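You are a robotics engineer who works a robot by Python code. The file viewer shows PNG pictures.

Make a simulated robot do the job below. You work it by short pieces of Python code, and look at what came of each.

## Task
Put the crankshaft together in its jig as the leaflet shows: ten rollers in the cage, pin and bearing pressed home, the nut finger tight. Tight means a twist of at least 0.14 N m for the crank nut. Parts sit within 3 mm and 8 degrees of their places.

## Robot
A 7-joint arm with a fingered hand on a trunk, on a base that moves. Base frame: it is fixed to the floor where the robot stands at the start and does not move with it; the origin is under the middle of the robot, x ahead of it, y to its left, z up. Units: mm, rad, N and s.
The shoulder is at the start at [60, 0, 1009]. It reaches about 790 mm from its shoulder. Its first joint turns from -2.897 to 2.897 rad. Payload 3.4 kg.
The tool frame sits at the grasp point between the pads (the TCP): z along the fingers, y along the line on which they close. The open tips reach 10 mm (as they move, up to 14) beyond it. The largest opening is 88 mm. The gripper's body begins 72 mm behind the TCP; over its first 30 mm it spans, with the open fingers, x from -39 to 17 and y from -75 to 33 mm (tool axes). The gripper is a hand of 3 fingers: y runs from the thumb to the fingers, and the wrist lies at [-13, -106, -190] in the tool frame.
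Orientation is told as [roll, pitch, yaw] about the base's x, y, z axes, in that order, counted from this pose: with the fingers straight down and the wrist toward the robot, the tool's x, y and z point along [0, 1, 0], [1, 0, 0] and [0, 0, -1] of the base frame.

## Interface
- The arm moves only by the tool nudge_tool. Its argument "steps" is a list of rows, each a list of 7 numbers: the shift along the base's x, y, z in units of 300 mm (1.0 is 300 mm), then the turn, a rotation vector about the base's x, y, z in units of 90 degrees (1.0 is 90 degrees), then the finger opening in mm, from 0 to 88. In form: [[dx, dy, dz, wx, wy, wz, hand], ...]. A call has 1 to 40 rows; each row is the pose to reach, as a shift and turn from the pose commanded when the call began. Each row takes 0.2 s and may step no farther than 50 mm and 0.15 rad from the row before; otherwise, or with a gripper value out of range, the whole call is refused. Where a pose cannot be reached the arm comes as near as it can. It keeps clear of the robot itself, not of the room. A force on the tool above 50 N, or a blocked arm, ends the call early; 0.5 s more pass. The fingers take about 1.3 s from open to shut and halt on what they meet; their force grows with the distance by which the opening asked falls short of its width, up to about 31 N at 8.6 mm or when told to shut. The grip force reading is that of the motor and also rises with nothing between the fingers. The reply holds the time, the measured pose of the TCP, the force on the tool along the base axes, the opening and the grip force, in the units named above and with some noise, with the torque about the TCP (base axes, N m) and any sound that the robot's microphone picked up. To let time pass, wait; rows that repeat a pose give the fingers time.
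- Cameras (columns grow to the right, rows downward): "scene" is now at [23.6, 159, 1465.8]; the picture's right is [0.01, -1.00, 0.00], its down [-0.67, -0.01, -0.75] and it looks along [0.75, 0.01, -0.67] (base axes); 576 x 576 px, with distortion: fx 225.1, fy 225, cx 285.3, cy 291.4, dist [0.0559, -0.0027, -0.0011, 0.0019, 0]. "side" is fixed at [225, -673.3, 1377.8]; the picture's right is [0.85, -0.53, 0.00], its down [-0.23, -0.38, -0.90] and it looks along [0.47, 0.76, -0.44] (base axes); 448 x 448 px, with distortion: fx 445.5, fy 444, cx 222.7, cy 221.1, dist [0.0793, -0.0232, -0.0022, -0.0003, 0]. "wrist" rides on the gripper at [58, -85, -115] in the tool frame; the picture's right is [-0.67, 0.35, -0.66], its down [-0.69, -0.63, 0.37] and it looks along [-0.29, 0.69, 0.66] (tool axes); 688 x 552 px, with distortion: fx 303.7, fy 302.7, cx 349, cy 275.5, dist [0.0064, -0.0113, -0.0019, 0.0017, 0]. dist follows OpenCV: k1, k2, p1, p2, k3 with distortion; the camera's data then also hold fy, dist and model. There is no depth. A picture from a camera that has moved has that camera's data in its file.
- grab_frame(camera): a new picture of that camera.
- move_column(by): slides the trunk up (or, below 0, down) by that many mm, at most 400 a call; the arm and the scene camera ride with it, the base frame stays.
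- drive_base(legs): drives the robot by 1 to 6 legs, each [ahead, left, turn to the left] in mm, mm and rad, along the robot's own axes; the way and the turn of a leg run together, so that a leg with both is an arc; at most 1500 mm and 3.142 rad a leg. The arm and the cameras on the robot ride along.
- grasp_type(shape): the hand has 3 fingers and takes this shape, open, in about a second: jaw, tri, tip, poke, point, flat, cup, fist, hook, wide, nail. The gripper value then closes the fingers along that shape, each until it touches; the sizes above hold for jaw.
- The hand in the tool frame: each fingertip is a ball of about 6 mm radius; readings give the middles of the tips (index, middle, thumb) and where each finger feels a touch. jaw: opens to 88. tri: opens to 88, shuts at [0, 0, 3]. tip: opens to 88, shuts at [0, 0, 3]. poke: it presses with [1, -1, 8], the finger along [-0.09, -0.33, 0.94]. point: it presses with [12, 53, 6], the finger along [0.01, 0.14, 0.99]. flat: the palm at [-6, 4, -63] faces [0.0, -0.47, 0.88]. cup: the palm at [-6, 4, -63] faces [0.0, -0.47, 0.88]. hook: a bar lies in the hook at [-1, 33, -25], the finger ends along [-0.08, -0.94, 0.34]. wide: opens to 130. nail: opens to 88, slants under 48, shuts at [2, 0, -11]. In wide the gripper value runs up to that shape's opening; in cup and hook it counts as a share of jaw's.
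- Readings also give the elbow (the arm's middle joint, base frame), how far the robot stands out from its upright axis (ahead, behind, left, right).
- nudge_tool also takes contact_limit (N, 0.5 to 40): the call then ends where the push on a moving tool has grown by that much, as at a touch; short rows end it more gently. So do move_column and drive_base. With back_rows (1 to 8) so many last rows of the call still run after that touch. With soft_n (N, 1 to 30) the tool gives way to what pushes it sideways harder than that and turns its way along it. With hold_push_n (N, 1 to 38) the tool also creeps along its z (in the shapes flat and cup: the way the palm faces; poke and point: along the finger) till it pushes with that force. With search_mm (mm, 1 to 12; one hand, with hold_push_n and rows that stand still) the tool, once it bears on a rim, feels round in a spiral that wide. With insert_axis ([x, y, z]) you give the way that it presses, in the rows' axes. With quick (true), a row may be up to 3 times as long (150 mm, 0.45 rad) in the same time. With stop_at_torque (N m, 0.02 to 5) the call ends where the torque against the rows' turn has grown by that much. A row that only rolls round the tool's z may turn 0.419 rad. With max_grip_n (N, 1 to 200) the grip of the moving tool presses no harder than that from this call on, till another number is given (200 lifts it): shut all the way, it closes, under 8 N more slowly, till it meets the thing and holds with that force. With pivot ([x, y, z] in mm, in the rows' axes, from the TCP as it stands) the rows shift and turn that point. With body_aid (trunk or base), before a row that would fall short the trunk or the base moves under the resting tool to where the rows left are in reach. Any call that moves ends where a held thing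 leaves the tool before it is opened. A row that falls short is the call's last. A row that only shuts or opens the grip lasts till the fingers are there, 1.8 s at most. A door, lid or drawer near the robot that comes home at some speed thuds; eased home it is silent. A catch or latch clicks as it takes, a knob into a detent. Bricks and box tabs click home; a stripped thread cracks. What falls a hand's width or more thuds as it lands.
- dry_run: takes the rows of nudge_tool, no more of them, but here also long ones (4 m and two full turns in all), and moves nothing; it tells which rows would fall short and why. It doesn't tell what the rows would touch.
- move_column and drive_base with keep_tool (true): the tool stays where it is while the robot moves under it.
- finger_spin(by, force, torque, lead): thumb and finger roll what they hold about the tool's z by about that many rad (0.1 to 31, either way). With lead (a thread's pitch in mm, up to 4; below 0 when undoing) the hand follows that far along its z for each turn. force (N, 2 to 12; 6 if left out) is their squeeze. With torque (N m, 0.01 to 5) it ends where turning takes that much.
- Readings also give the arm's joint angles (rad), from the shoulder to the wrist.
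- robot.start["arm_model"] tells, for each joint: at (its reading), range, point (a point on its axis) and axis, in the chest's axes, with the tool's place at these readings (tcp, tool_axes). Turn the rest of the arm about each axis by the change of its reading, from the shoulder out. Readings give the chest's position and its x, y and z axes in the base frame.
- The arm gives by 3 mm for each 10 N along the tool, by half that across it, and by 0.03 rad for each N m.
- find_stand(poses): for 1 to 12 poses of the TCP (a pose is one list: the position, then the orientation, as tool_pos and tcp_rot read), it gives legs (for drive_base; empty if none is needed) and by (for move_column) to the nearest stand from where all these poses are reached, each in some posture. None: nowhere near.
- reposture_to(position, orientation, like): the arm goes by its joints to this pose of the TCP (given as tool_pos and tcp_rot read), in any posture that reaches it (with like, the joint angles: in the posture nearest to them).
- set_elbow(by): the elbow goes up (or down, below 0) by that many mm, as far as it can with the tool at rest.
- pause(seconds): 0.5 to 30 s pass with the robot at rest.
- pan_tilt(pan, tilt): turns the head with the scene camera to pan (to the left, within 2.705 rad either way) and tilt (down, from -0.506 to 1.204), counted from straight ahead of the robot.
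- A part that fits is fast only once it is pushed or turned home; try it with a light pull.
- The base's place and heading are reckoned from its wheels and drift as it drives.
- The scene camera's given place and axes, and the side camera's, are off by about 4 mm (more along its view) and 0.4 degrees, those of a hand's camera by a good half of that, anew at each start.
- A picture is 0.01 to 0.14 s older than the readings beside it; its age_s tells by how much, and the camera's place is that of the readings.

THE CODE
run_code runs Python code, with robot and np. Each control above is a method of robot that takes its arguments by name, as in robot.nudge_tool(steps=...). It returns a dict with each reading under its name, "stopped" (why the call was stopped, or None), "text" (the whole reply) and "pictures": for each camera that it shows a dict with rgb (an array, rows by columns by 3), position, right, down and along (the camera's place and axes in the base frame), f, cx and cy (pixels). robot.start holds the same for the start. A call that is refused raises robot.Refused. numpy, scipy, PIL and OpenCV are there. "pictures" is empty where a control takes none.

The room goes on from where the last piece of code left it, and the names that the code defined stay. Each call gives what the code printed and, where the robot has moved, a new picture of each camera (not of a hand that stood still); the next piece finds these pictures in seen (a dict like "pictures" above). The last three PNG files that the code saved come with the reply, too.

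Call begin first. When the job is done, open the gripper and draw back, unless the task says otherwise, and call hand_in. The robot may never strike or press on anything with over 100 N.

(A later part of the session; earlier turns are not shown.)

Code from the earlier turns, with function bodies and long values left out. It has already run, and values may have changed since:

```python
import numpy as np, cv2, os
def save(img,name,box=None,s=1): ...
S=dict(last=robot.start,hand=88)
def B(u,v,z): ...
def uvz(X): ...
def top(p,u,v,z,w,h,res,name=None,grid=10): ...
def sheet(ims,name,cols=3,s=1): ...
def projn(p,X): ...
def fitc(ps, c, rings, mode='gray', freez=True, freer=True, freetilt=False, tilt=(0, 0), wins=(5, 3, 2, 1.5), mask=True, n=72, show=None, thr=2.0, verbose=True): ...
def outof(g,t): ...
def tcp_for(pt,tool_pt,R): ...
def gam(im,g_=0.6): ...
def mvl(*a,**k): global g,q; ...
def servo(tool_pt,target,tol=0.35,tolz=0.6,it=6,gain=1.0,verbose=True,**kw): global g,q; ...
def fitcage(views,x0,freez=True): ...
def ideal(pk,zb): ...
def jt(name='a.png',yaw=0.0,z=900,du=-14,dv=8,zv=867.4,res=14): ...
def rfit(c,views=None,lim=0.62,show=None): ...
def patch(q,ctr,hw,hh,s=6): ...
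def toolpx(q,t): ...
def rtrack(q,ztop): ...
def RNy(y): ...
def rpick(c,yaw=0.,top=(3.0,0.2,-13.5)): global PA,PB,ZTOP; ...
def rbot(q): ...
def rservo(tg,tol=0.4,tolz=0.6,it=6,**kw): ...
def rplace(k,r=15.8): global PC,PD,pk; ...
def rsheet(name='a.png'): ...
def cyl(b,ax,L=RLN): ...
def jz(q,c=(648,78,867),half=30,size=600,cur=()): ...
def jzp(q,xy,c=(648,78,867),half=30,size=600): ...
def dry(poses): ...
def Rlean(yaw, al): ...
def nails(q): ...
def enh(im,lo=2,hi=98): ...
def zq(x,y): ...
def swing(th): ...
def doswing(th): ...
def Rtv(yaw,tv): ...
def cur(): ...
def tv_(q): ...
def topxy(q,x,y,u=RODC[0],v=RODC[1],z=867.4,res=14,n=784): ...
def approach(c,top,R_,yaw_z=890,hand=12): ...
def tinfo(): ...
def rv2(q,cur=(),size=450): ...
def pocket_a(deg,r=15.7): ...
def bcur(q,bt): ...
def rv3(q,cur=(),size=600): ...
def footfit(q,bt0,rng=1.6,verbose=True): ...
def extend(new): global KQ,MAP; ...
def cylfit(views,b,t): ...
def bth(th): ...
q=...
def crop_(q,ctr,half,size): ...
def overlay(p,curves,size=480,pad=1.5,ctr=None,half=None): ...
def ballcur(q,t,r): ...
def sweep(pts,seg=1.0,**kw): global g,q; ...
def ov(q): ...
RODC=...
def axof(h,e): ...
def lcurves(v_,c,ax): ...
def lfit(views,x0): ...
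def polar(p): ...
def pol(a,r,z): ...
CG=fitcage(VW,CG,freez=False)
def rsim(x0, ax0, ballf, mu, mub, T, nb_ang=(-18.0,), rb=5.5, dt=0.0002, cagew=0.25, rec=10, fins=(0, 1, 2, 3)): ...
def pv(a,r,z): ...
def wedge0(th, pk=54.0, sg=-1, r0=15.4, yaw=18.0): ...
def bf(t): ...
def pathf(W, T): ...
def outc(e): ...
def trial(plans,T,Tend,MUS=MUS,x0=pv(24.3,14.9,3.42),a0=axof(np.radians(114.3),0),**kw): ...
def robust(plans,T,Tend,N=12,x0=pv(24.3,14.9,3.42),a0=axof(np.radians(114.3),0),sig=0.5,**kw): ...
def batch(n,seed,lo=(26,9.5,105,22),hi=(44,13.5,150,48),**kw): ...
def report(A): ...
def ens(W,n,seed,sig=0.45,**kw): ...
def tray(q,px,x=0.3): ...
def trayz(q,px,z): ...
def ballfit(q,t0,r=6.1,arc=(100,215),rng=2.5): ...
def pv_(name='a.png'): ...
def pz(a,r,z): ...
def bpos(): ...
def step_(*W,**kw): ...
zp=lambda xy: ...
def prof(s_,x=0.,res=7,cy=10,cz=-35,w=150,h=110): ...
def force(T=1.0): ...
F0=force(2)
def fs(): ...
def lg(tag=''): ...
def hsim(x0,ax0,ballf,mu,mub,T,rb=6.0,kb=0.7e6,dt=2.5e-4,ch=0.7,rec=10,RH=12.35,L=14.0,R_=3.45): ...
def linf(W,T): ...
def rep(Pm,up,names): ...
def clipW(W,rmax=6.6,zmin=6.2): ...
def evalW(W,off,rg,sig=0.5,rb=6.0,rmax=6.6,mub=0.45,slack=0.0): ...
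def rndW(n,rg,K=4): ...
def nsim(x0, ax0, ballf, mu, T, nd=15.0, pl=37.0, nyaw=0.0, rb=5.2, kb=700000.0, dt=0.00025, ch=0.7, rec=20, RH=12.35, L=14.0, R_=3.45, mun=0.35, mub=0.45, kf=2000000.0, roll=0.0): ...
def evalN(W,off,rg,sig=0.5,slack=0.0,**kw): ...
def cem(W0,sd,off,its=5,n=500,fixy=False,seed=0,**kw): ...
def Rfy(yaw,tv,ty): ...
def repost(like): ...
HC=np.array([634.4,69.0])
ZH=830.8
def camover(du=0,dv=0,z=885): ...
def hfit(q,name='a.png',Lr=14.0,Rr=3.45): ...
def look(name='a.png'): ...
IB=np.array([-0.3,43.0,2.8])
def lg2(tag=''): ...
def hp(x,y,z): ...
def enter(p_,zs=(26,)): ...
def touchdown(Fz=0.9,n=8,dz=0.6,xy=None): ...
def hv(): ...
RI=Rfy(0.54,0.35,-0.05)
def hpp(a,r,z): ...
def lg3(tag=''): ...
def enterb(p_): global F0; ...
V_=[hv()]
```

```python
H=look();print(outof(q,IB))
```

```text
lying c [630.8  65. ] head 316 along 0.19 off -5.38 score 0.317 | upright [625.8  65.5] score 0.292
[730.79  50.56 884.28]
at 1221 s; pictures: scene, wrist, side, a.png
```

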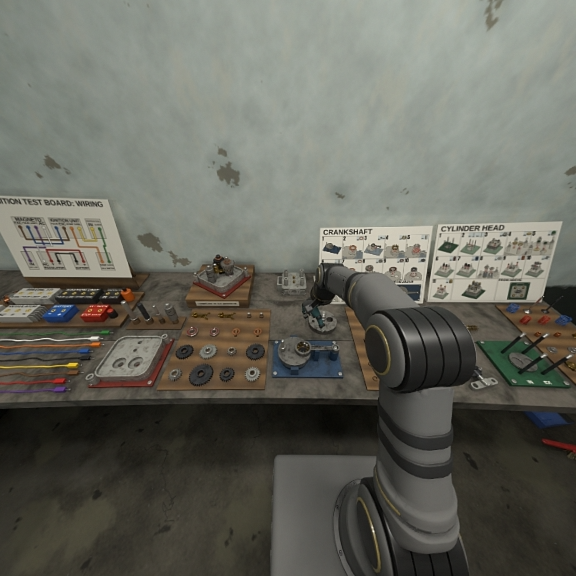

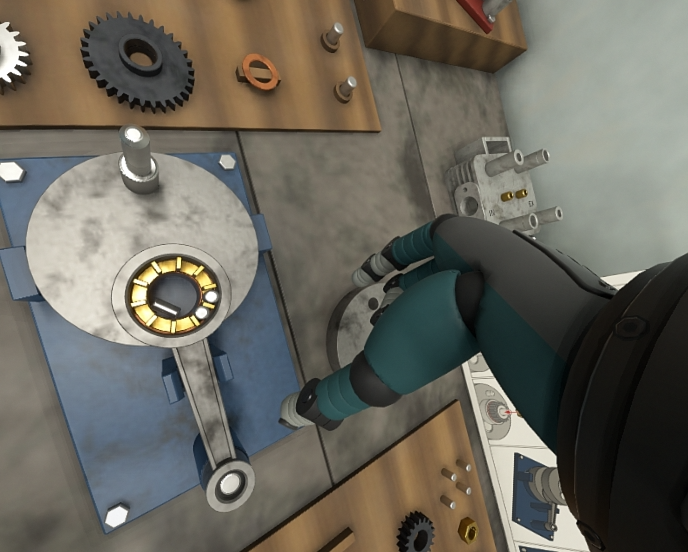

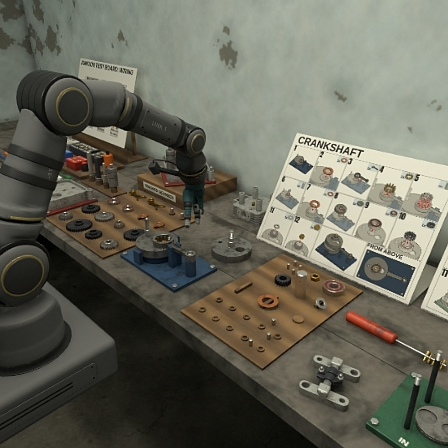

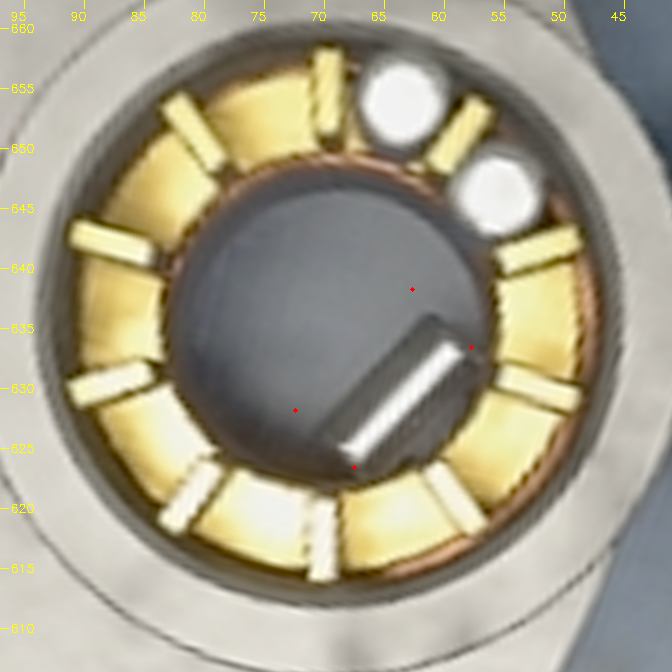

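```python
from scipy import ndimage as ndi
def hfit(q,name='a.png',verbose=True):
    res=10;t=top(q,HC[0],HC[1],ZH+6.5,30,30,res,grid=0).astype(float);c0=(t.shape[0]-1)/2;yy,xx=np.mgrid[:t.shape[0],:t.shape[1]];U=(c0-yy)/res;V=(c0-xx)/res
    w=t.min(2);m=np.hypot(U,V)<11.8;med=np.median(w[m]);mx=w[m].max();lab,n=ndi.label(m&(w>med+0.5*(mx-med)));sz=ndi.sum(lab>0,lab,range(1,n+1));k=lab==1+np.argmax(sz)
    P=np.c_[U[k],V[k]];c=P.mean(0);ev_,evec=np.linalg.eigh(np.cov(P.T));a=evec[:,1];s=(P-c)@a;c=c+a*(np.quantile(s,0.01)+np.quantile(s,0.99))/2
    if c@a<0: a=-a
    b=np.array([-a[1],a[0]]);out=dict(c=HC+c,h=np.arctan2(a[1],a[0]),along=c@a,off=c@b,len=np.ptp(s),wid=np.ptp((P-c)@b),ang=np.degrees(np.arctan2(c[1],c[0]))%360,r=np.hypot(*c))
    if verbose: print('c',c.round(1),'ang %.0f r %.1f head %.0f along %.1f off %.1f len %.1f wid %.1f'%(out['ang'],out['r'],np.degrees(out['h'])%360,out['along'],out['off'],out['len'],out['wid']))
    out['im']=gam(top(q,HC[0],HC[1],ZH+6.5,56,56,10,grid=5),0.7)
    if name: save(out['im'],name)
    return out
H=hfit(q);H0=H
enterb(hpp(H['ang'],4.4,14))
for i in range(9):
    e=0.6*(hpp(H['ang'],4.4,14)-outof(q,IB));mvl(d=(e[0],e[1],-0.8),hold=5);lg3()
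    if (fs()-F0)[2]>1.8: break
z_=outof(q,IB)[2]-ZH
for k in range(1,5):
    e=hpp(H['ang']-k*14,4.4,z_)-outof(q,IB);mvl(d=(e[0],e[1],0),step=0.7,hold=8);a=np.radians(H['ang']-k*14);F=fs()-F0;lg3('drag');print('   Fr %.2f Ft %.2f Fz %.2f'%(F[0]*np.cos(a)+F[1]*np.sin(a),-F[0]*np.sin(a)+F[1]*np.cos(a),F[2]))
H=look();sheet([H0['im'],H['im']],'a.png',cols=2)
```

```text
c [-5.4 -5.5] ang 226 r 7.8 head 136 along 0.0 off 7.8 len 12.1 wid 1.6
in ball [-3.3 -3.  14.1] F [0. 0. 0.] tip [0.2, 43.3, 3.1] None 
 ball [-3.3 -3.1 14.2] F [-0.28  0.25  0.05] tip [0.2, 43.3, 3.1] None 
 ball [-2.9 -2.8 12.7] F [-0.03  0.45 -0.21] tip [0.2, 43.3, 3.1] None 
 ball [-3.  -2.8 12.8] F [ 0.29  0.03 -0.05] tip [0.2, 43.3, 3.1] None 
 ball [-3.3 -3.2 11.7] F [-0.02  0.27  0.17] tip [0.2, 43.3, 3.1] None 
 ball [-2.5 -2.6 11.4] F [0.46 0.04 0.2 ] tip [0.2, 43.3, 3.1] None 
 ball [-2.9 -2.6 10.5] F [0.43 0.65 1.65] tip [0.2, 42.7, 4.6] [[-4.6, -4.4, 6.4], None, None] 
 ball [-2.8 -3.  10.1] F [0.94 0.74 2.59] tip [0.6, 42.9, 2.4] [[-5.2, -4.1, 6.8], None, None] 
drag ball [-3.5 -2.5 10.1] F [1.28 0.64 3.41] tip [0.6, 42.9, 2.4] [[-5.5, -3.7, 6.3], None, None] 
   Fr -1.43 Ft 0.13 Fz 3.41
drag ball [-3.6 -1.9 10.1] F [1.18 0.55 2.36] tip [0.6, 42.9, 2.4] [[-4.7, -3.9, 6.6], None, None] 
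   Fr -1.29 Ft -0.17 Fz 2.36
drag ball [-5.6 -0.4  9.3] F [0.25 0.23 0.99] tip [-0.2, 43.2, 4.2] None 
   Fr -0.26 Ft -0.21 Fz 0.99
drag ball [-4.   1.1  9.4] F [0.24 0.12 0.46] tip [-0.2, 43.2, 4.2] None 
   Fr -0.22 Ft -0.16 Fz 0.46
c [-4.2 -6.1] ang 236 r 7.4 head 326 along 0.0 off -7.4 len 12.2 wid 1.9
at 1250 s; pictures: scene, wrist, side, a.png
```

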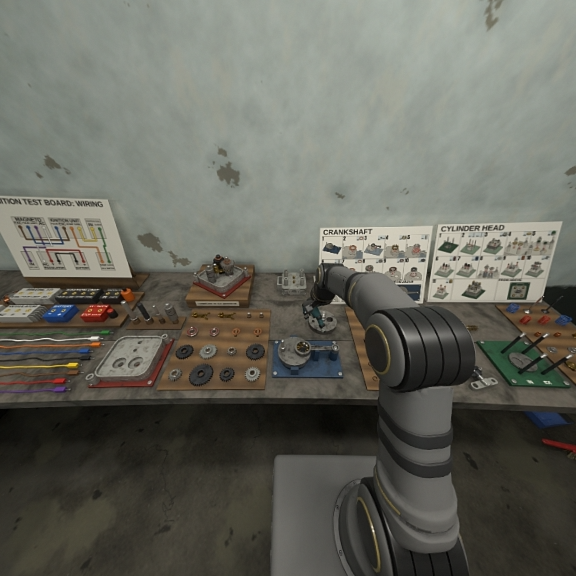

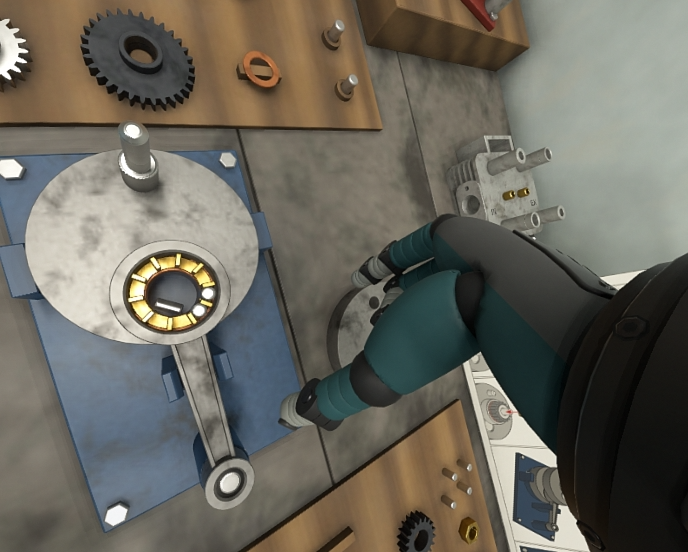

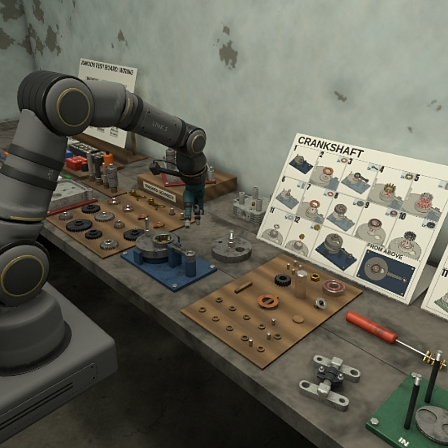

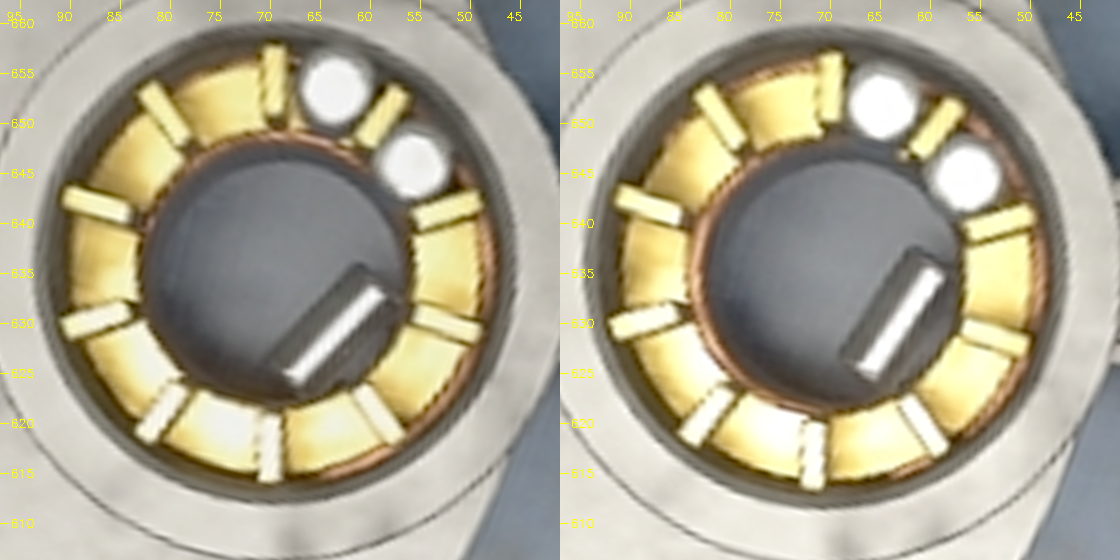

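```python
RI=Rfy(0.54,0.05,0.0);mvl(tcp_for((690,60,890),IB,RI),RI);v1=q
x=fitc([q],(RODC[0]+15.6*np.cos(np.radians(-57)),RODC[1]+15.6*np.sin(np.radians(-57)),867.0),[(3.25,1)],freez=False,freer=False,wins=(3,2,1.5),mask=False,n=36,verbose=False);print(x[:3],polar(x[:3]))
c_=np.array([x[0],x[1],867.5]);di=np.r_[(RODC[:2]-c_[:2])/np.linalg.norm(RODC[:2]-c_[:2]),0]
mvl(d=c_+[0,0,14]-outof(q,IB));servo(IB,c_-0.8*di+[0,0,7.0],tol=0.4,it=4,verbose=False);F0=force(1.5)
for i in range(9):
    e=0.6*(c_-0.8*di-outof(q,IB));mvl(d=(e[0],e[1],-0.8),hold=5);print((outof(q,IB)-c_).round(1),(fs()-F0).round(2),S['last'].get('touch'))
    if (fs()-F0)[2]>3.5: break
for k in range(4):
    mvl(d=di*0.8,hold=8);F=fs()-F0;tc=S['last'].get('touch');print('drag',(outof(q,IB)-c_).round(1),'Fi %.2f Fz %.2f'%(F@di,F[2]),(outof(q,tc[0])-c_).round(1) if tc and tc[0] else None)
mvl(d=(0,0,15))
```

```text
[642.78  57.34 867.  ] [-56.41  13.35 867.  ]
[ 0.2 -0.1  7. ] [-0.14  0.    0.05] None
[ 0.2 -0.9  6. ] [ 0.28 -0.12  0.67] None
[ 0.4 -0.8  5.4] [0.06 0.15 1.5 ] None
[ 0.3 -0.8  5.5] [ 0.12 -0.23  0.94] None
[0.3 0.1 4.2] [-0.1  -0.13  1.58] None
[ 0.3 -0.6  3.2] [ 0.14 -0.08  2.23] None
[ 0.8 -0.9  2.8] [-0.35  0.01  2.02] None
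[ 0.3 -1.3  2.2] [-0.63  0.47  2.94] None
[ 0.8 -0.5  1.9] [-0.43  0.19  2.79] [[-0.3, 43.4, 5.4], None, None]
drag [0.4 0.2 1.2] Fi -0.11 Fz 3.73 None
drag [-0.5  1.   1.2] Fi -0.05 Fz 5.80 None
drag [-1.1  1.9  0.6] Fi 0.66 Fz 4.35 [ 2.5  2.1 -4.3]
drag [-1.   2.2 -0.9] Fi -0.01 Fz 1.13 None
at 1306 s; pictures: scene, wrist, side
```

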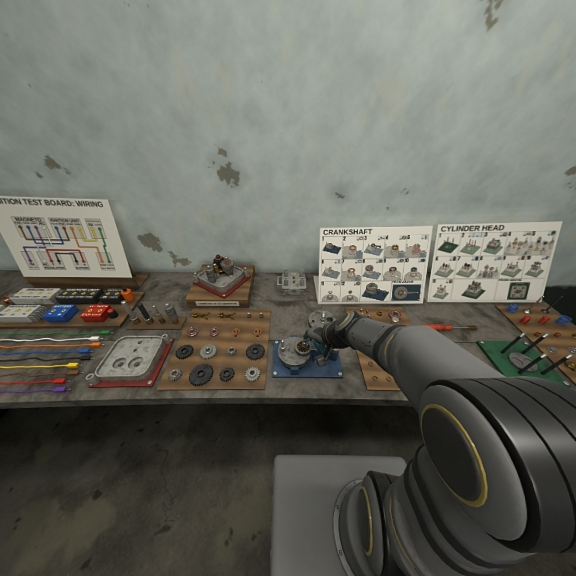

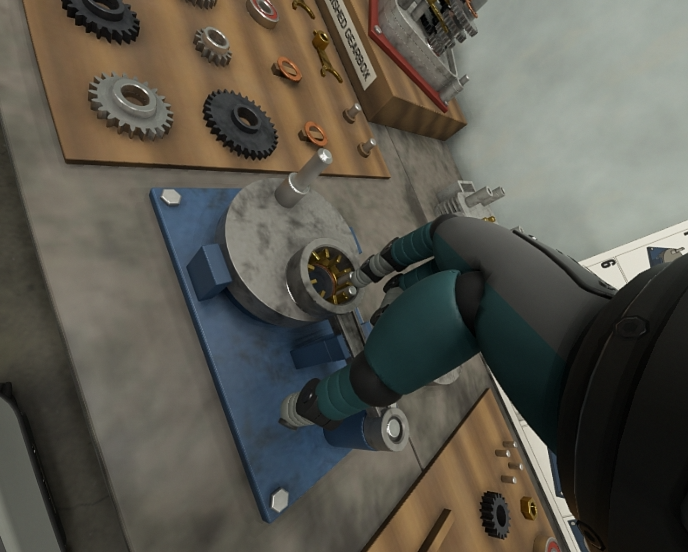

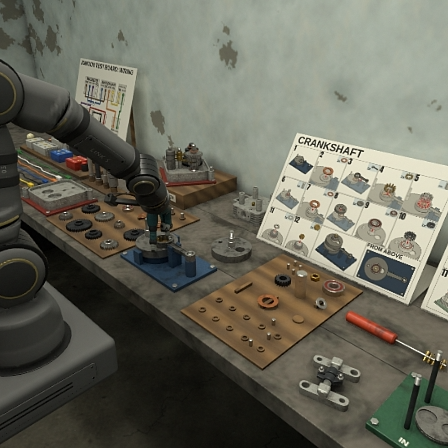

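```python
RI=Rfy(0.54,0.35,-0.05);mvl(d=(0,0,10));H=look(None);Z1=q
sheet([gam(top(v_,RODC[0],RODC[1],867.4,60,60,12,grid=5),0.8) for v_ in(v1,q)],'a.png',cols=2)
save(jz(v1,c=(640,62,865),half=40,size=800),'b.png')
```

```text
c [-3.7 -5.8] ang 237 r 6.9 head 326 along 0.2 off -6.9 len 12.4 wid 2.0
at 1308 s; pictures: scene, wrist, side, a.png, b.png
```

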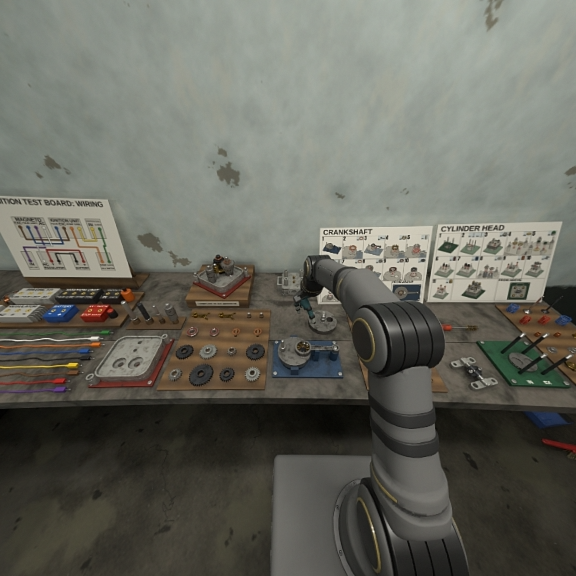

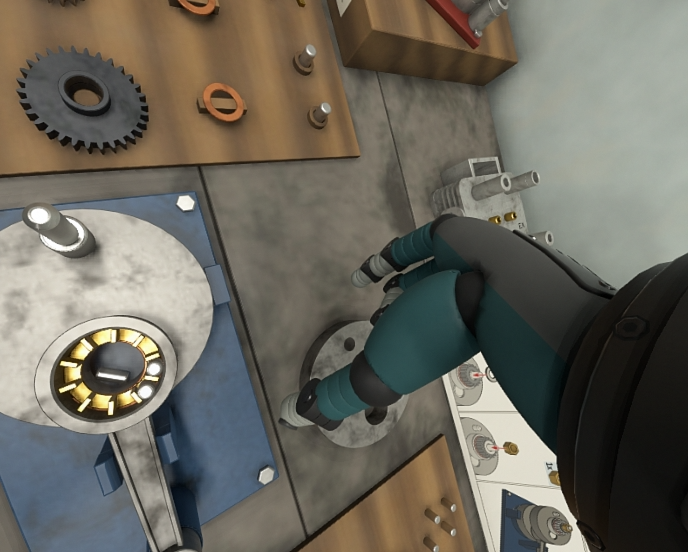

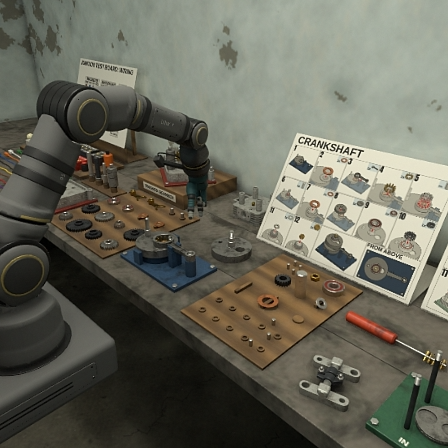

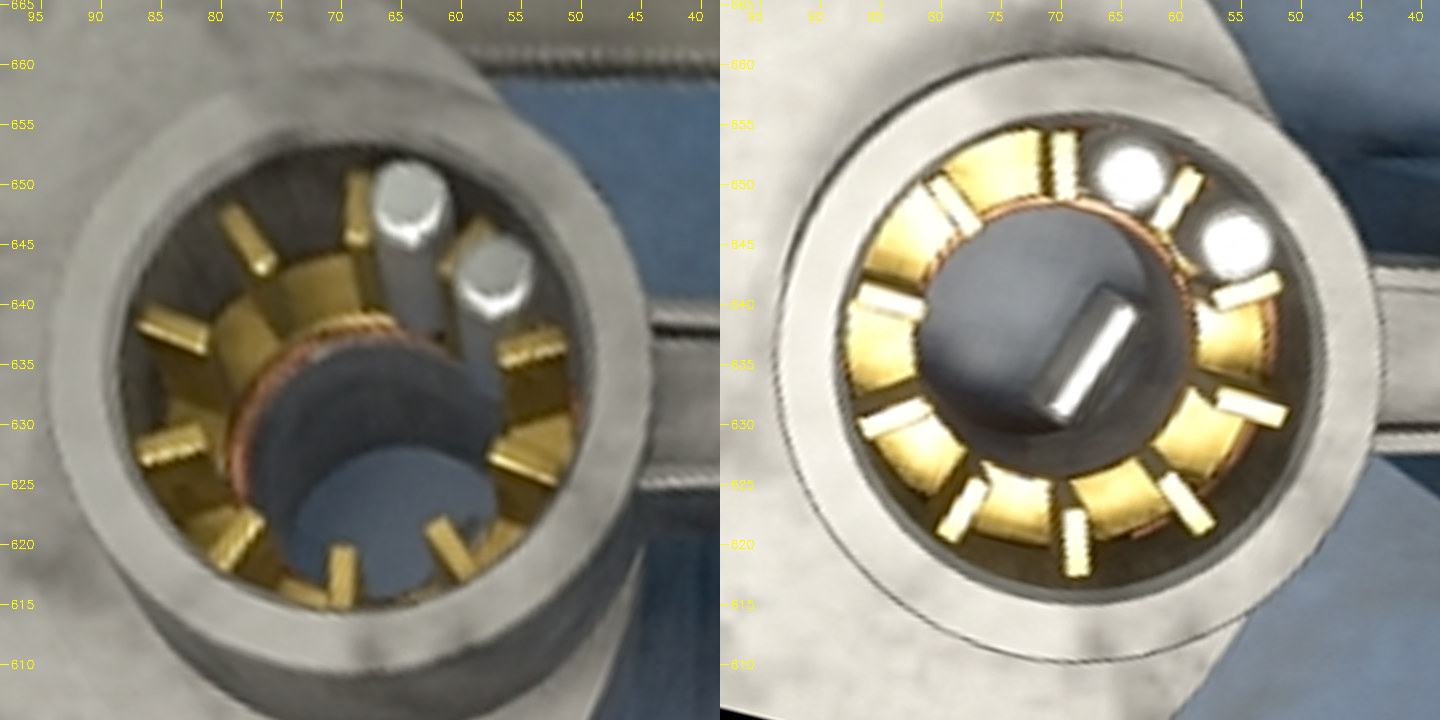

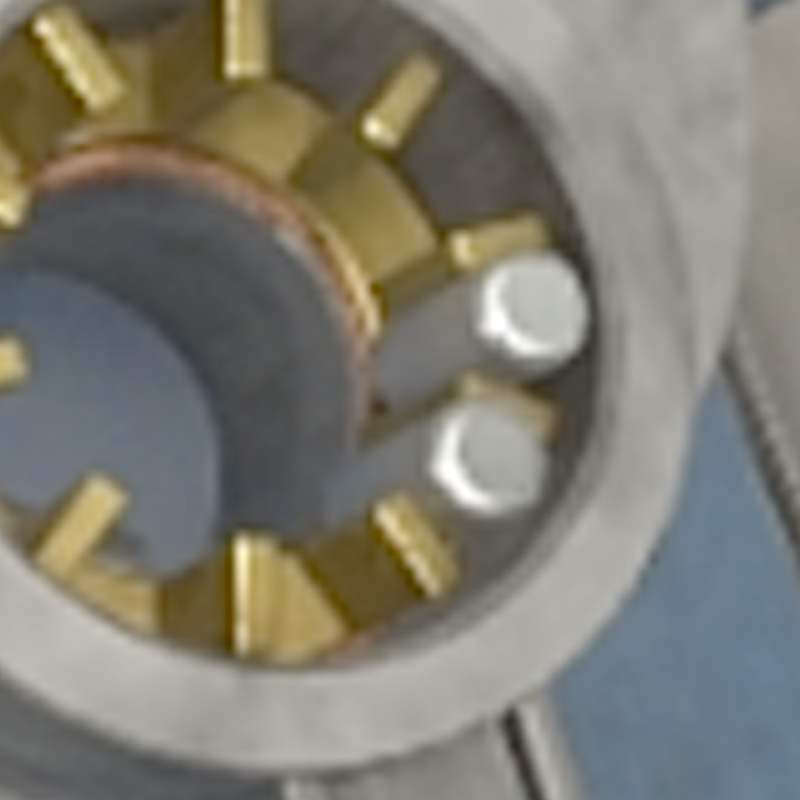

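```python
def rodcage(views):
    global RODC,CG
    x=fitc(views,RODC,[(25.1,1,0,'near'),(20.5,-1,0,'near')],freez=False,freer=False,wins=(3,2,1.5),mask=False,verbose=False);RODC=np.array(x[:3])
    best=None
    CG=fitcage(views,[RODC[0],RODC[1],CG[2],863.68],freez=False);print('rod',RODC,'cage',CG[:2],'%.1f'%np.degrees(CG[2]))
CG[2]=0.0;rodcage([Z1])
RT=Rfy(-0.2,-0.08,0);IT=np.array([0,-43.6,2.0]);IXb=IB.copy();IB=IT
mvl(tcp_for((RODC[0],RODC[1],890),IT,RT),RT);print(q['sig'],S['last']['fingertips'])
IT=ballfit(q,(0,-43.6,2.0),r=6.3,arc=(120,215),rng=2);print(IT);IB=IT
ap=np.degrees(CG[2])-18
servo(IT,pol(ap,3,872),tol=0.6,it=2,verbose=False);servo(IT,pol(ap,3.5,862),tol=0.4,it=4,verbose=False);F0=force(1.5)
def tv_(): return jz(q,c=pol(ap,12,865),half=38,size=600,cur=[ballcur(q,IT,6.3)])
save(tv_(),'a.png')
```

```text
rod [635.57  68.47 867.4 ] cage [635.26  68.75] 1.6
0.05516074266328461 [[0.1, 41.7, 2.6], [-6.5, -2.7, -41.0], [-0.3, -43.8, 1.9]]
[  0.1 -42.3   2. ]
at 1314 s; pictures: scene, wrist, side, a.png
```

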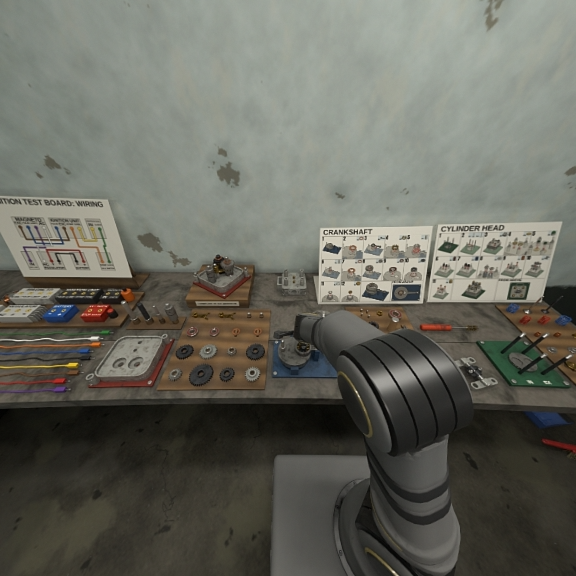

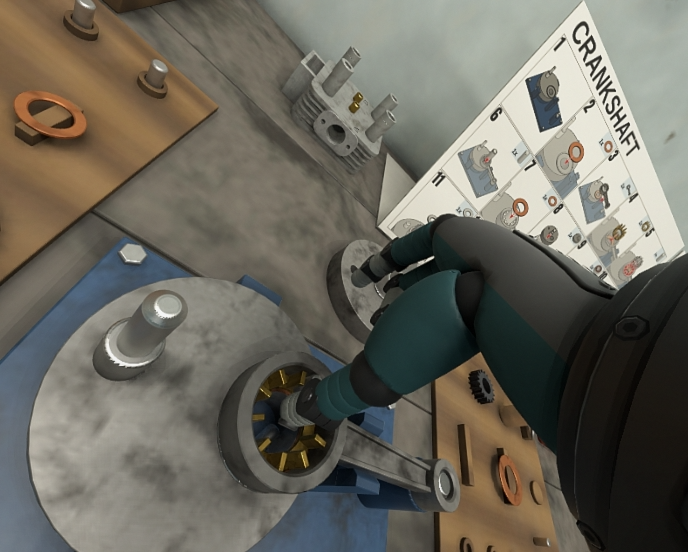

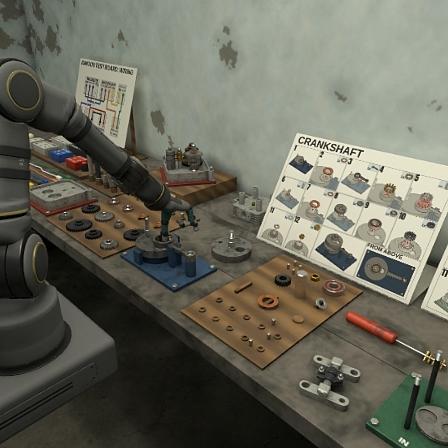

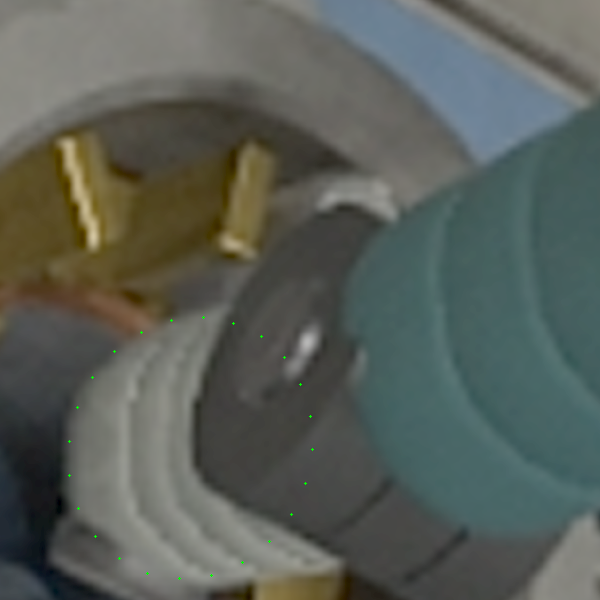

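```python
mvl(d=(0,0,16));RT=Rfy(-0.75,-0.05,0);mvl(tcp_for(pol(ap,3,878),IT,RT),RT);print(q['sig'],q['nin'])
servo(IT,pol(ap,3,870),tol=0.6,it=2,verbose=False);servo(IT,pol(ap,4.5,859.5),tol=0.4,it=4,verbose=False);F0=force(1.5);V_=[tv_()]
er=pol(ap,1,0)-pol(ap,0,0)
def lg4(tag=''):
    F=fs()-F0;tc=S['last'].get('touch');print(tag,polar(outof(q,IT)).round(1),'Fr %.2f Ft %.2f Fz %.2f'%(F@er,np.cross([0,0,1],er)@F,F[2]),polar(outof(q,tc[2])).round(1) if tc and tc[2] else None)
for i in range(9):
    p_=outof(q,IT);e=pol(ap,polar(p_)[1],859.5)-p_;mvl(d=er*0.8+0.5*e,hold=5);lg4()
    if (fs()-F0)@er<-2: break
V_.append(tv_())
for i in range(4):
    mvl(d=(0,0,1.3),hold=5);lg4('up');V_.append(tv_())
sheet(V_,'a.png',cols=3)
```

```text
0.10213889994247599 171
 [-22.2   5.4 859.7] Fr -0.28 Ft 0.29 Fz 0.54 None
 [-22.    6.2 859.4] Fr 0.16 Ft 0.16 Fz 0.50 None
 [-12.5   6.5 860.3] Fr -0.25 Ft 0.38 Fz 0.41 None
 [-12.5   8.1 860. ] Fr -0.58 Ft 0.38 Fz 0.53 None
 [-19.3   9.  859.8] Fr -0.77 Ft 0.27 Fz 0.85 None
 [-14.1   9.7 859.5] Fr -0.64 Ft 0.07 Fz 0.39 None
 [-15.7  10.8 858.7] Fr -1.07 Ft 0.11 Fz 0.18 None
 [-15.5  11.3 859.5] Fr -1.15 Ft -0.04 Fz 0.13 None
 [-19.9  12.5 859.9] Fr -1.38 Ft 0.27 Fz 0.27 [-14.2  12.7 863. ]
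up [-16.2  11.6 860.8] Fr -1.48 Ft -0.17 Fz -0.24 None
up [-16.9  12.1 862.4] Fr -1.20 Ft -0.22 Fz -0.15 None
up [-18.5  11.7 863.2] Fr -1.41 Ft 0.08 Fz 0.22 None
up [-16.1  11.6 865.6] Fr -0.70 Ft 0.16 Fz 0.99 [-12.   12.6 865.6]
at 1354 s; pictures: scene, wrist, side, a.png
```

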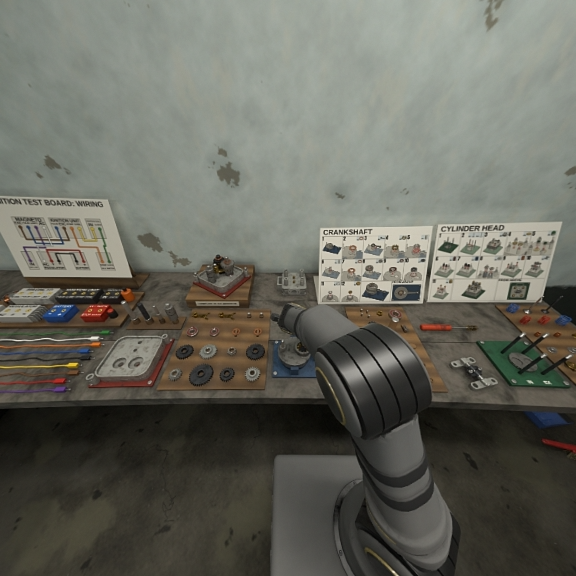

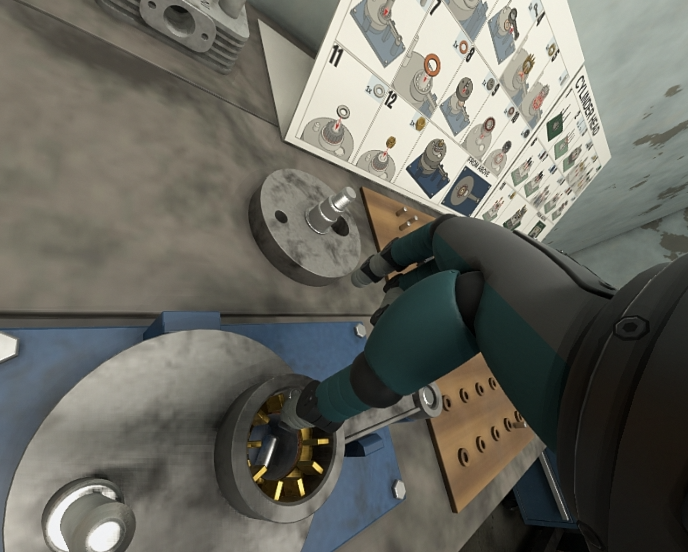

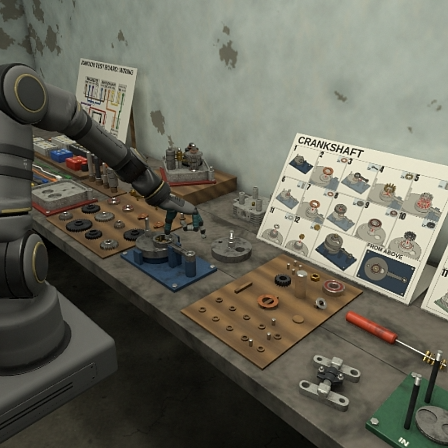

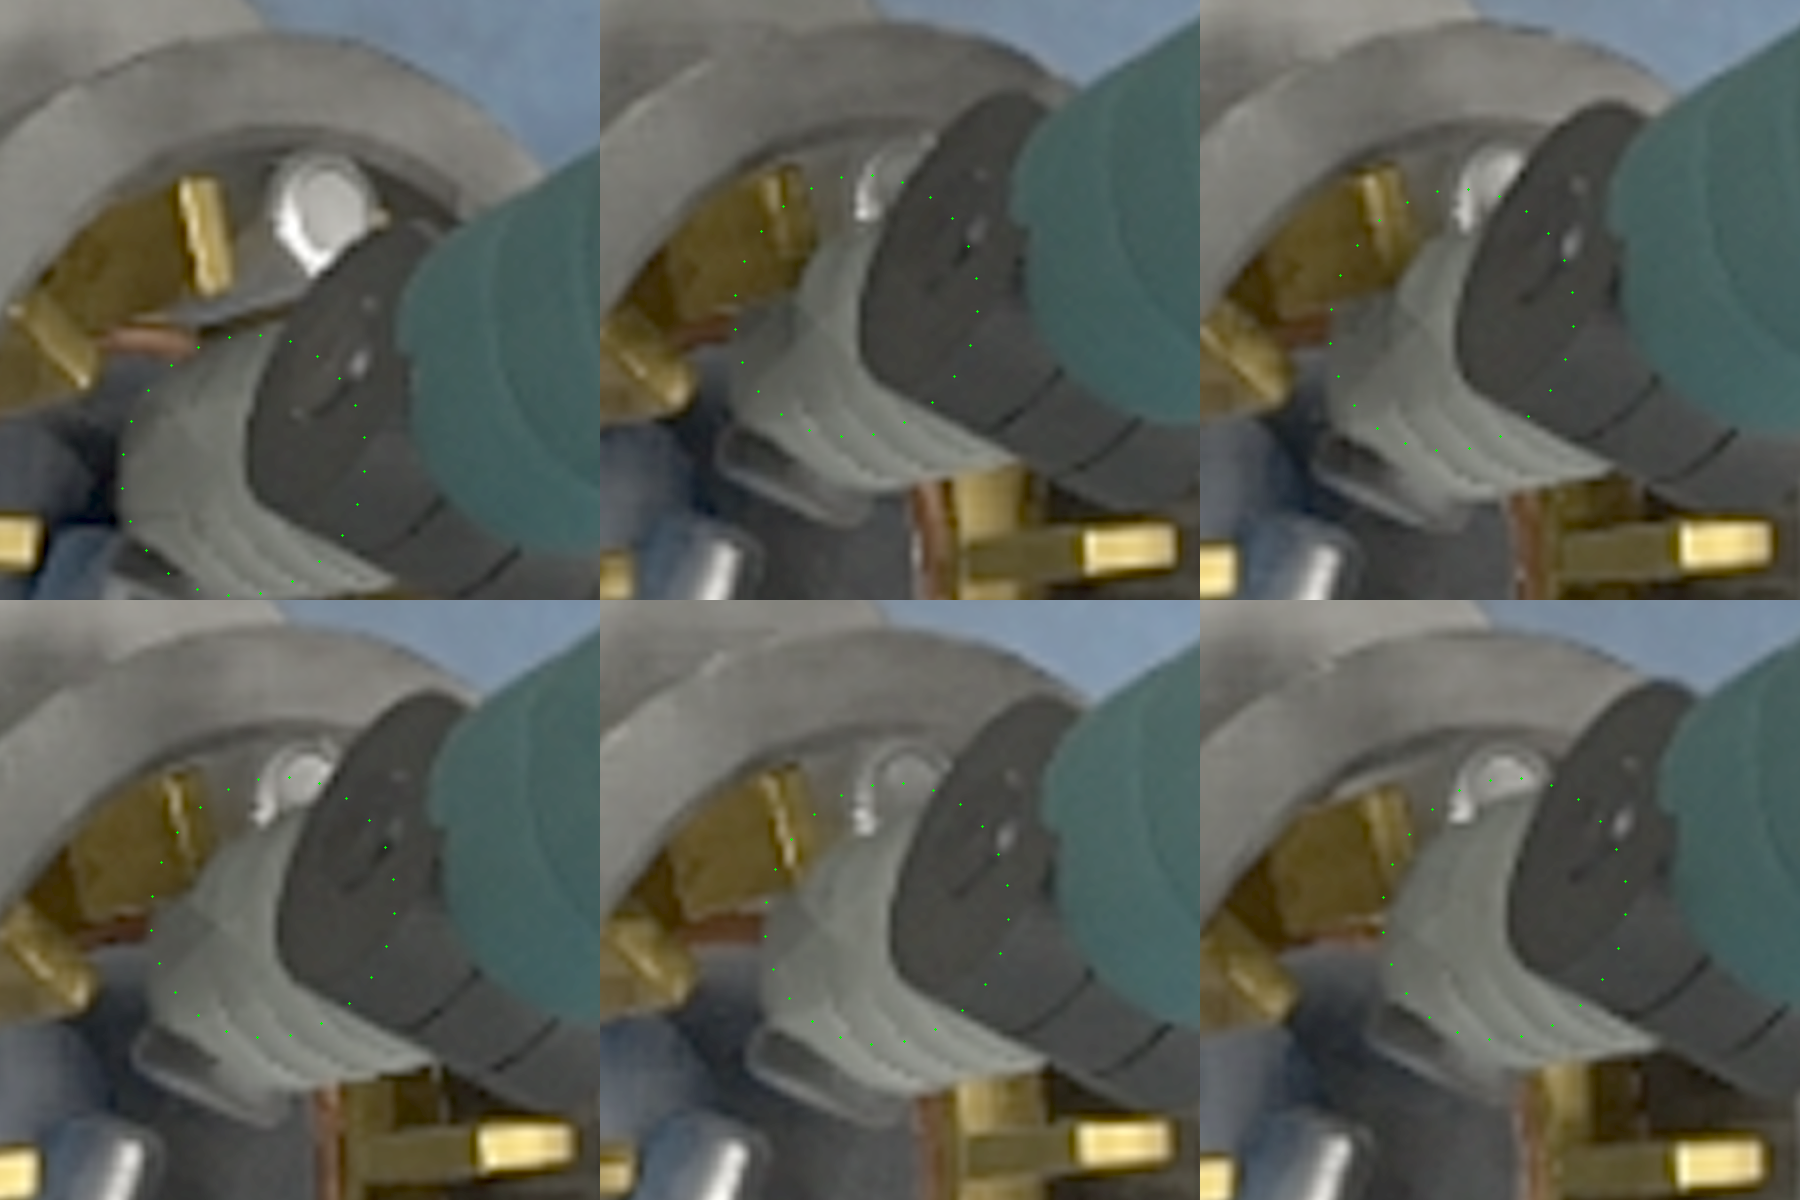

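```python
mvl(d=-er*7,step=2);mvl(d=(0,0,25));IB=IXb
RI=Rfy(0.0,-0.15,0.0);mvl(tcp_for((720,25,905),IB,RI),RI);mvl(camover(-8,0,905)+S['cR']@[0,0,0]-uvz(RI@IB),RI);rodcage([q]);Z2=q
c_=pol(90,22.8,867.4)
mvl(d=c_+[0,0,25]-outof(q,IB));servo(IB,c_+[0,0,7.0],tol=0.4,it=4,verbose=False);F0=force(1.5)
for i in range(9):
    e=0.6*(c_-outof(q,IB));mvl(d=(e[0],e[1],-1.0),hold=4);print((outof(q,IB)-c_).round(1),(fs()-F0).round(2),S['last'].get('touch'))
    if (fs()-F0)[2]>7: break
V_=[]
for k in range(6):
    mvl(d=(-1.0,0,0),hold=6);F=fs()-F0;x=fitc([q],RODC,[(25.1,1,0,'near'),(20.5,-1,0,'near')],freez=False,freer=False,wins=(3,2,1.5),mask=True,verbose=False)
    print('drag',(outof(q,IB)-c_).round(1),F.round(2),'ratio %.2f'%(F[0]/F[2]),'rod',x[:2].round(1),S['last'].get('touch'))
    if x[0]<634.9: break
mvl(d=(0,0,20));save(top(Z2,RODC[0],RODC[1],867.4,60,60,12,grid=5),'a.png')
```

```text
rod [635.48  68.59 867.4 ] cage [635.54  68.55] 4.1
[-0.3  0.7  6.9] [ 0.13 -0.2   0.09] None
[-0.5  1.1  6.1] [-0.41  0.09  0.42] None
[-0.1  0.7  6. ] [-0.22  0.1   0.14] None
[ 0.4 -0.6  5.1] [-0.14 -0.03  1.26] None
[-0.2  0.2  4.5] [-0.59  0.25  2.02] [[1.2, 46.8, 7.3], None, None]
[-0.6 -0.3  4.2] [-0.36  0.34  2.88] [[2.3, 48.2, 7.6], None, None]
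[-0.7  0.7  4. ] [-0.88  0.08  4.13] [[1.6, 48.5, 8.1], None, None]
[0.  0.4 3.4] [-1.17  0.5   4.88] [[1.0, 49.9, 6.9], None, None]
[0.5 0.2 3.1] [-2.1   0.67  7.21] [[1.1, 49.7, 6.7], None, None]
drag [-1.   0.1  3.2] [-2.35  0.95  8.31] ratio -0.28 rod [635.3  68.6] [[0.6, 49.1, 7.1], None, None]
drag [-2.  -0.4  3.4] [-1.62  1.19  7.19] ratio -0.22 rod [635.4  69.3] None
drag [-1.9 -0.1  1.5] [-1.55  0.89  7.38] ratio -0.21 rod [634.1  68.5] [[-0.3, 42.7, 5.5], None, None]
at 1393 s; pictures: scene, wrist, side, a.png
```

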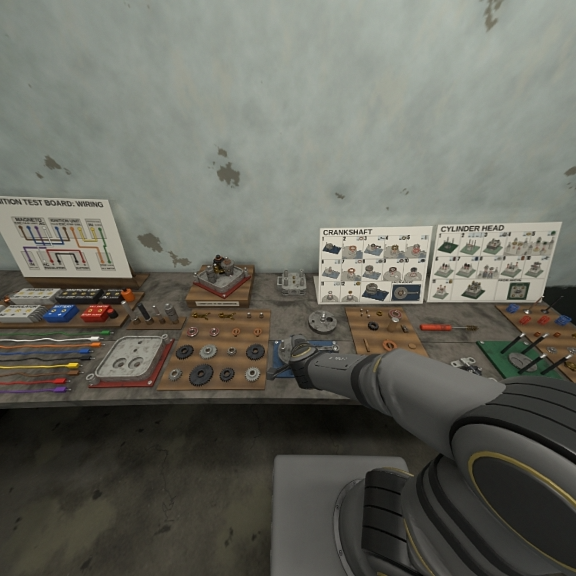

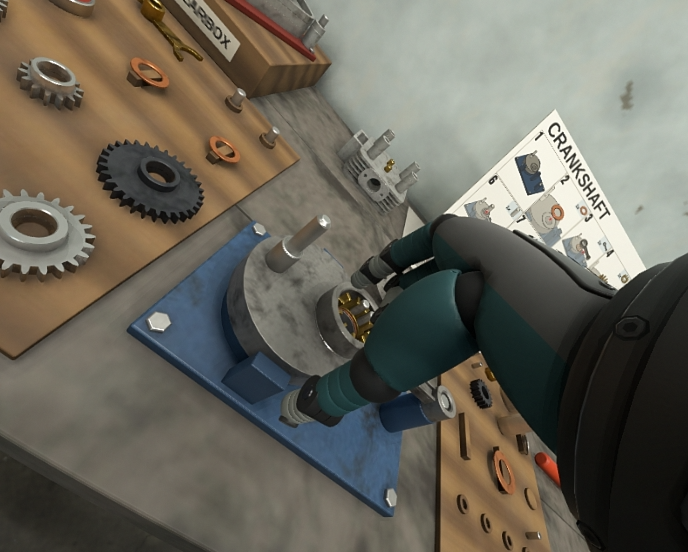

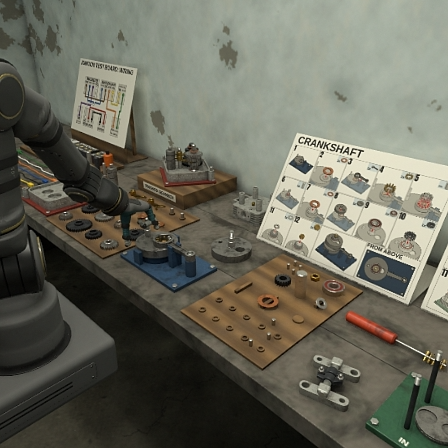

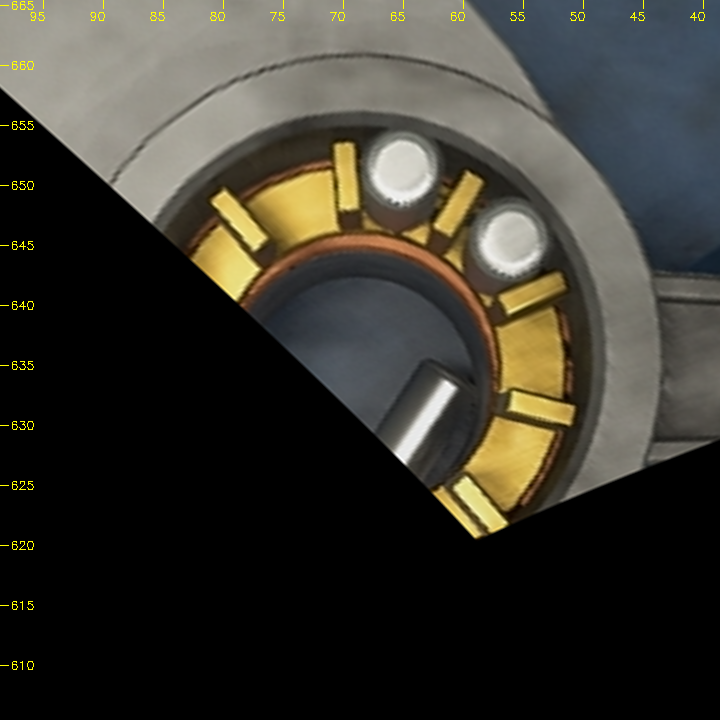

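```python
for lean in(15,25,35):
    cases=[(mu_,x1) for mu_ in(0.25,0.35,0.5) for x1 in(6,7.5,9,12)];cs=np.array(cases);n=len(cs);zt=6.5*np.cos(np.radians(30-lean))+0.7
    W=np.stack([np.c_[0*cs[:,0]-1.5,0*cs[:,0],0*cs[:,0]+zt],np.c_[cs[:,1],0*cs[:,0],0*cs[:,0]+zt],np.c_[cs[:,1],0*cs[:,0],0*cs[:,0]+zt+16]],1)
    o=nsim(np.tile([7.1,0.3,3.45],(n,1)),np.tile([0.,1,0],(n,1)),linf(W,[0,0.4,1.0]),cs[:,0],1.1,nd=lean-30.,pl=-(22.+lean),rb=5.4,kb=0.3e6,kf=1.5e6,rec=11,mun=0.35)
    print('lean',lean)
    for i in range(n): print('  ',cases[i],'z',o[3:,i,3].round(1),'F',o[[4,8],i,4].round(1),'ballx',o[[4,8],i,8].round(1))
```

```text
lean 15
   (0.25, 6) z [3.4 3.4 3.4 3.4 3.4 3.4 3.4 3.4 3.4] F [1.4 0. ] ballx [5.3 6. ]
   (0.25, 7.5) z [3.4 3.4 4.4 5.8 3.5 3.4 3.4 3.4 3.4] F [1.9 0. ] ballx [6.5 7.5]
   (0.25, 9) z [3.4 3.4 4.6 6.1 5.  3.4 3.4 3.4 3.4] F [2.9 0. ] ballx [7.2 9. ]
   (0.25, 12) z [ 3.4  3.4  4.5  6.7  9.4 12.  14.7 17.4 17.4] F [6.1 6. ] ballx [8.1 8.2]
   (0.35, 6) z [3.8 3.4 3.4 3.4 3.4 3.4 3.4 3.4 3.4] F [1.4 0. ] ballx [5.3 6. ]
   (0.35, 7.5) z [3.4 3.4 4.5 5.9 3.5 3.4 3.4 3.4 3.4] F [1.9 0. ] ballx [6.5 7.5]
   (0.35, 9) z [3.4 3.4 4.6 6.1 4.2 3.4 3.4 3.4 3.4] F [2.9 0. ] ballx [7.2 9. ]
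   (0.35, 12) z [ 3.4  3.4  4.5  6.6  9.  11.7 14.4 17.  17.1] F [6.2 6.1] ballx [8.1 8.2]
   (0.5, 6) z [3.9 3.4 3.4 3.4 3.4 3.4 3.4 3.4 3.4] F [1.4 0. ] ballx [5.3 6. ]
   (0.5, 7.5) z [3.5 3.4 4.5 5.9 7.3 3.4 3.4 3.4 3.4] F [2. 0.] ballx [6.4 7.5]
   (0.5, 9) z [3.4 3.4 4.5 6.  7.6 3.7 3.4 3.4 3.4] F [3.1 0. ] ballx [7.1 9. ]
   (0.5, 12) z [3.4 3.3 4.1 5.8 8.1 3.4 3.4 3.4 3.4] F [6.3 0. ] ballx [ 8. 12.]
lean 25
   (0.25, 6) z [3.4 3.4 4.4 5.8 3.6 3.4 3.4 3.4 3.4] F [1.5 0. ] ballx [5.2 6. ]
   (0.25, 7.5) z [3.4 3.4 4.7 6.2 7.7 3.5 3.4 3.4 3.4] F [2.4 0. ] ballx [6.  7.5]
   (0.25, 9) z [ 3.4  3.4  5.2  7.7 10.4 13.1 15.7 18.4 18.4] F [3.6 3.5] ballx [6.8 6.8]
   (0.25, 12) z [ 3.4  7.4  9.8 12.5 15.1 17.8 20.5 23.1 23.2] F [2. 2.] ballx [10.7 10.7]
   (0.35, 6) z [3.7 3.4 4.5 5.9 6.9 3.4 3.4 3.4 3.4] F [1.5 0. ] ballx [5.2 6. ]
   (0.35, 7.5) z [3.4 3.4 4.7 6.2 7.7 3.4 3.4 3.4 3.4] F [2.4 0. ] ballx [6.  7.5]
   (0.35, 9) z [3.4 3.4 5.2 6.9 8.8 5.2 3.4 3.4 3.4] F [3.6 0. ] ballx [6.7 8.1]
   (0.35, 12) z [ 3.4  7.4  9.6 12.3 15.  17.6 20.3 23.  23. ] F [2.  2.2] ballx [10.7 10.7]
   (0.5, 6) z [3.9 3.4 4.6 6.  7.4 8.5 3.4 3.4 3.4] F [1.5 0. ] ballx [5.2 5.8]
   (0.5, 7.5) z [3.4 3.4 4.6 6.1 7.7 3.7 3.4 3.4 3.4] F [2.6 0. ] ballx [5.9 7.4]
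   (0.5, 9) z [3.4 3.4 4.6 6.2 8.  3.8 3.4 3.4 3.4] F [3.7 0. ] ballx [6.7 9. ]
   (0.5, 12) z [ 3.4  3.4  4.6  6.3  8.7 11.3 14.  16.7 16.7] F [6.4 7.2] ballx [7.7 7.6]
lean 35
   (0.25, 6) z [3.4 3.4 4.7 6.2 7.7 3.7 3.4 3.4 3.4] F [2. 0.] ballx [4.8 6. ]
   (0.25, 7.5) z [ 3.4  3.8  5.6  8.2 10.9 13.6 16.2 18.9 18.9] F [2.6 2.6] ballx [5.9 5.8]
   (0.25, 9) z [ 3.5  8.3  9.6 12.3 15.  17.7 20.4 23.  23.1] F [0.8 1. ] ballx [8.1 8.3]
   (0.25, 12) z [3.8 7.  3.4 3.4 3.4 3.4 3.4 3.4 3.4] F [0. 0.] ballx [11.5 12. ]
   (0.35, 6) z [3.7 3.5 4.8 6.2 7.8 3.4 3.4 3.4 3.4] F [2. 0.] ballx [4.8 6. ]
   (0.35, 7.5) z [ 3.4  3.8  5.7  7.4  9.1 10.9  6.7  3.4  3.4] F [2.6 4.4] ballx [5.9 4.5]
   (0.35, 9) z [ 3.6  7.2  9.6 12.2 14.9 17.6 20.2 22.9 23. ] F [1.  1.1] ballx [8.3 8.3]
   (0.35, 12) z [3.8 7.  3.4 3.4 3.4 3.4 3.4 3.4 3.4] F [0. 0.] ballx [11.5 12. ]
   (0.5, 6) z [3.9 3.4 4.7 6.1 7.7 7.8 3.4 3.4 3.4] F [2.1 0. ] ballx [4.7 5.6]
   (0.5, 7.5) z [3.4 3.5 4.9 6.4 8.2 4.6 3.4 3.4 3.4] F [2.7 0. ] ballx [5.7 7.4]
   (0.5, 9) z [ 3.4  3.4  5.   7.   9.4 12.1 14.7 17.4 17.4] F [4.4 4.8] ballx [6.2 6.3]
   (0.5, 12) z [3.4 7.1 3.4 3.4 3.4 3.4 3.4 3.4 3.4] F [0. 0.] ballx [11.5 12. ]
at 1393 s; pictures: none, as the robot has not moved
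```

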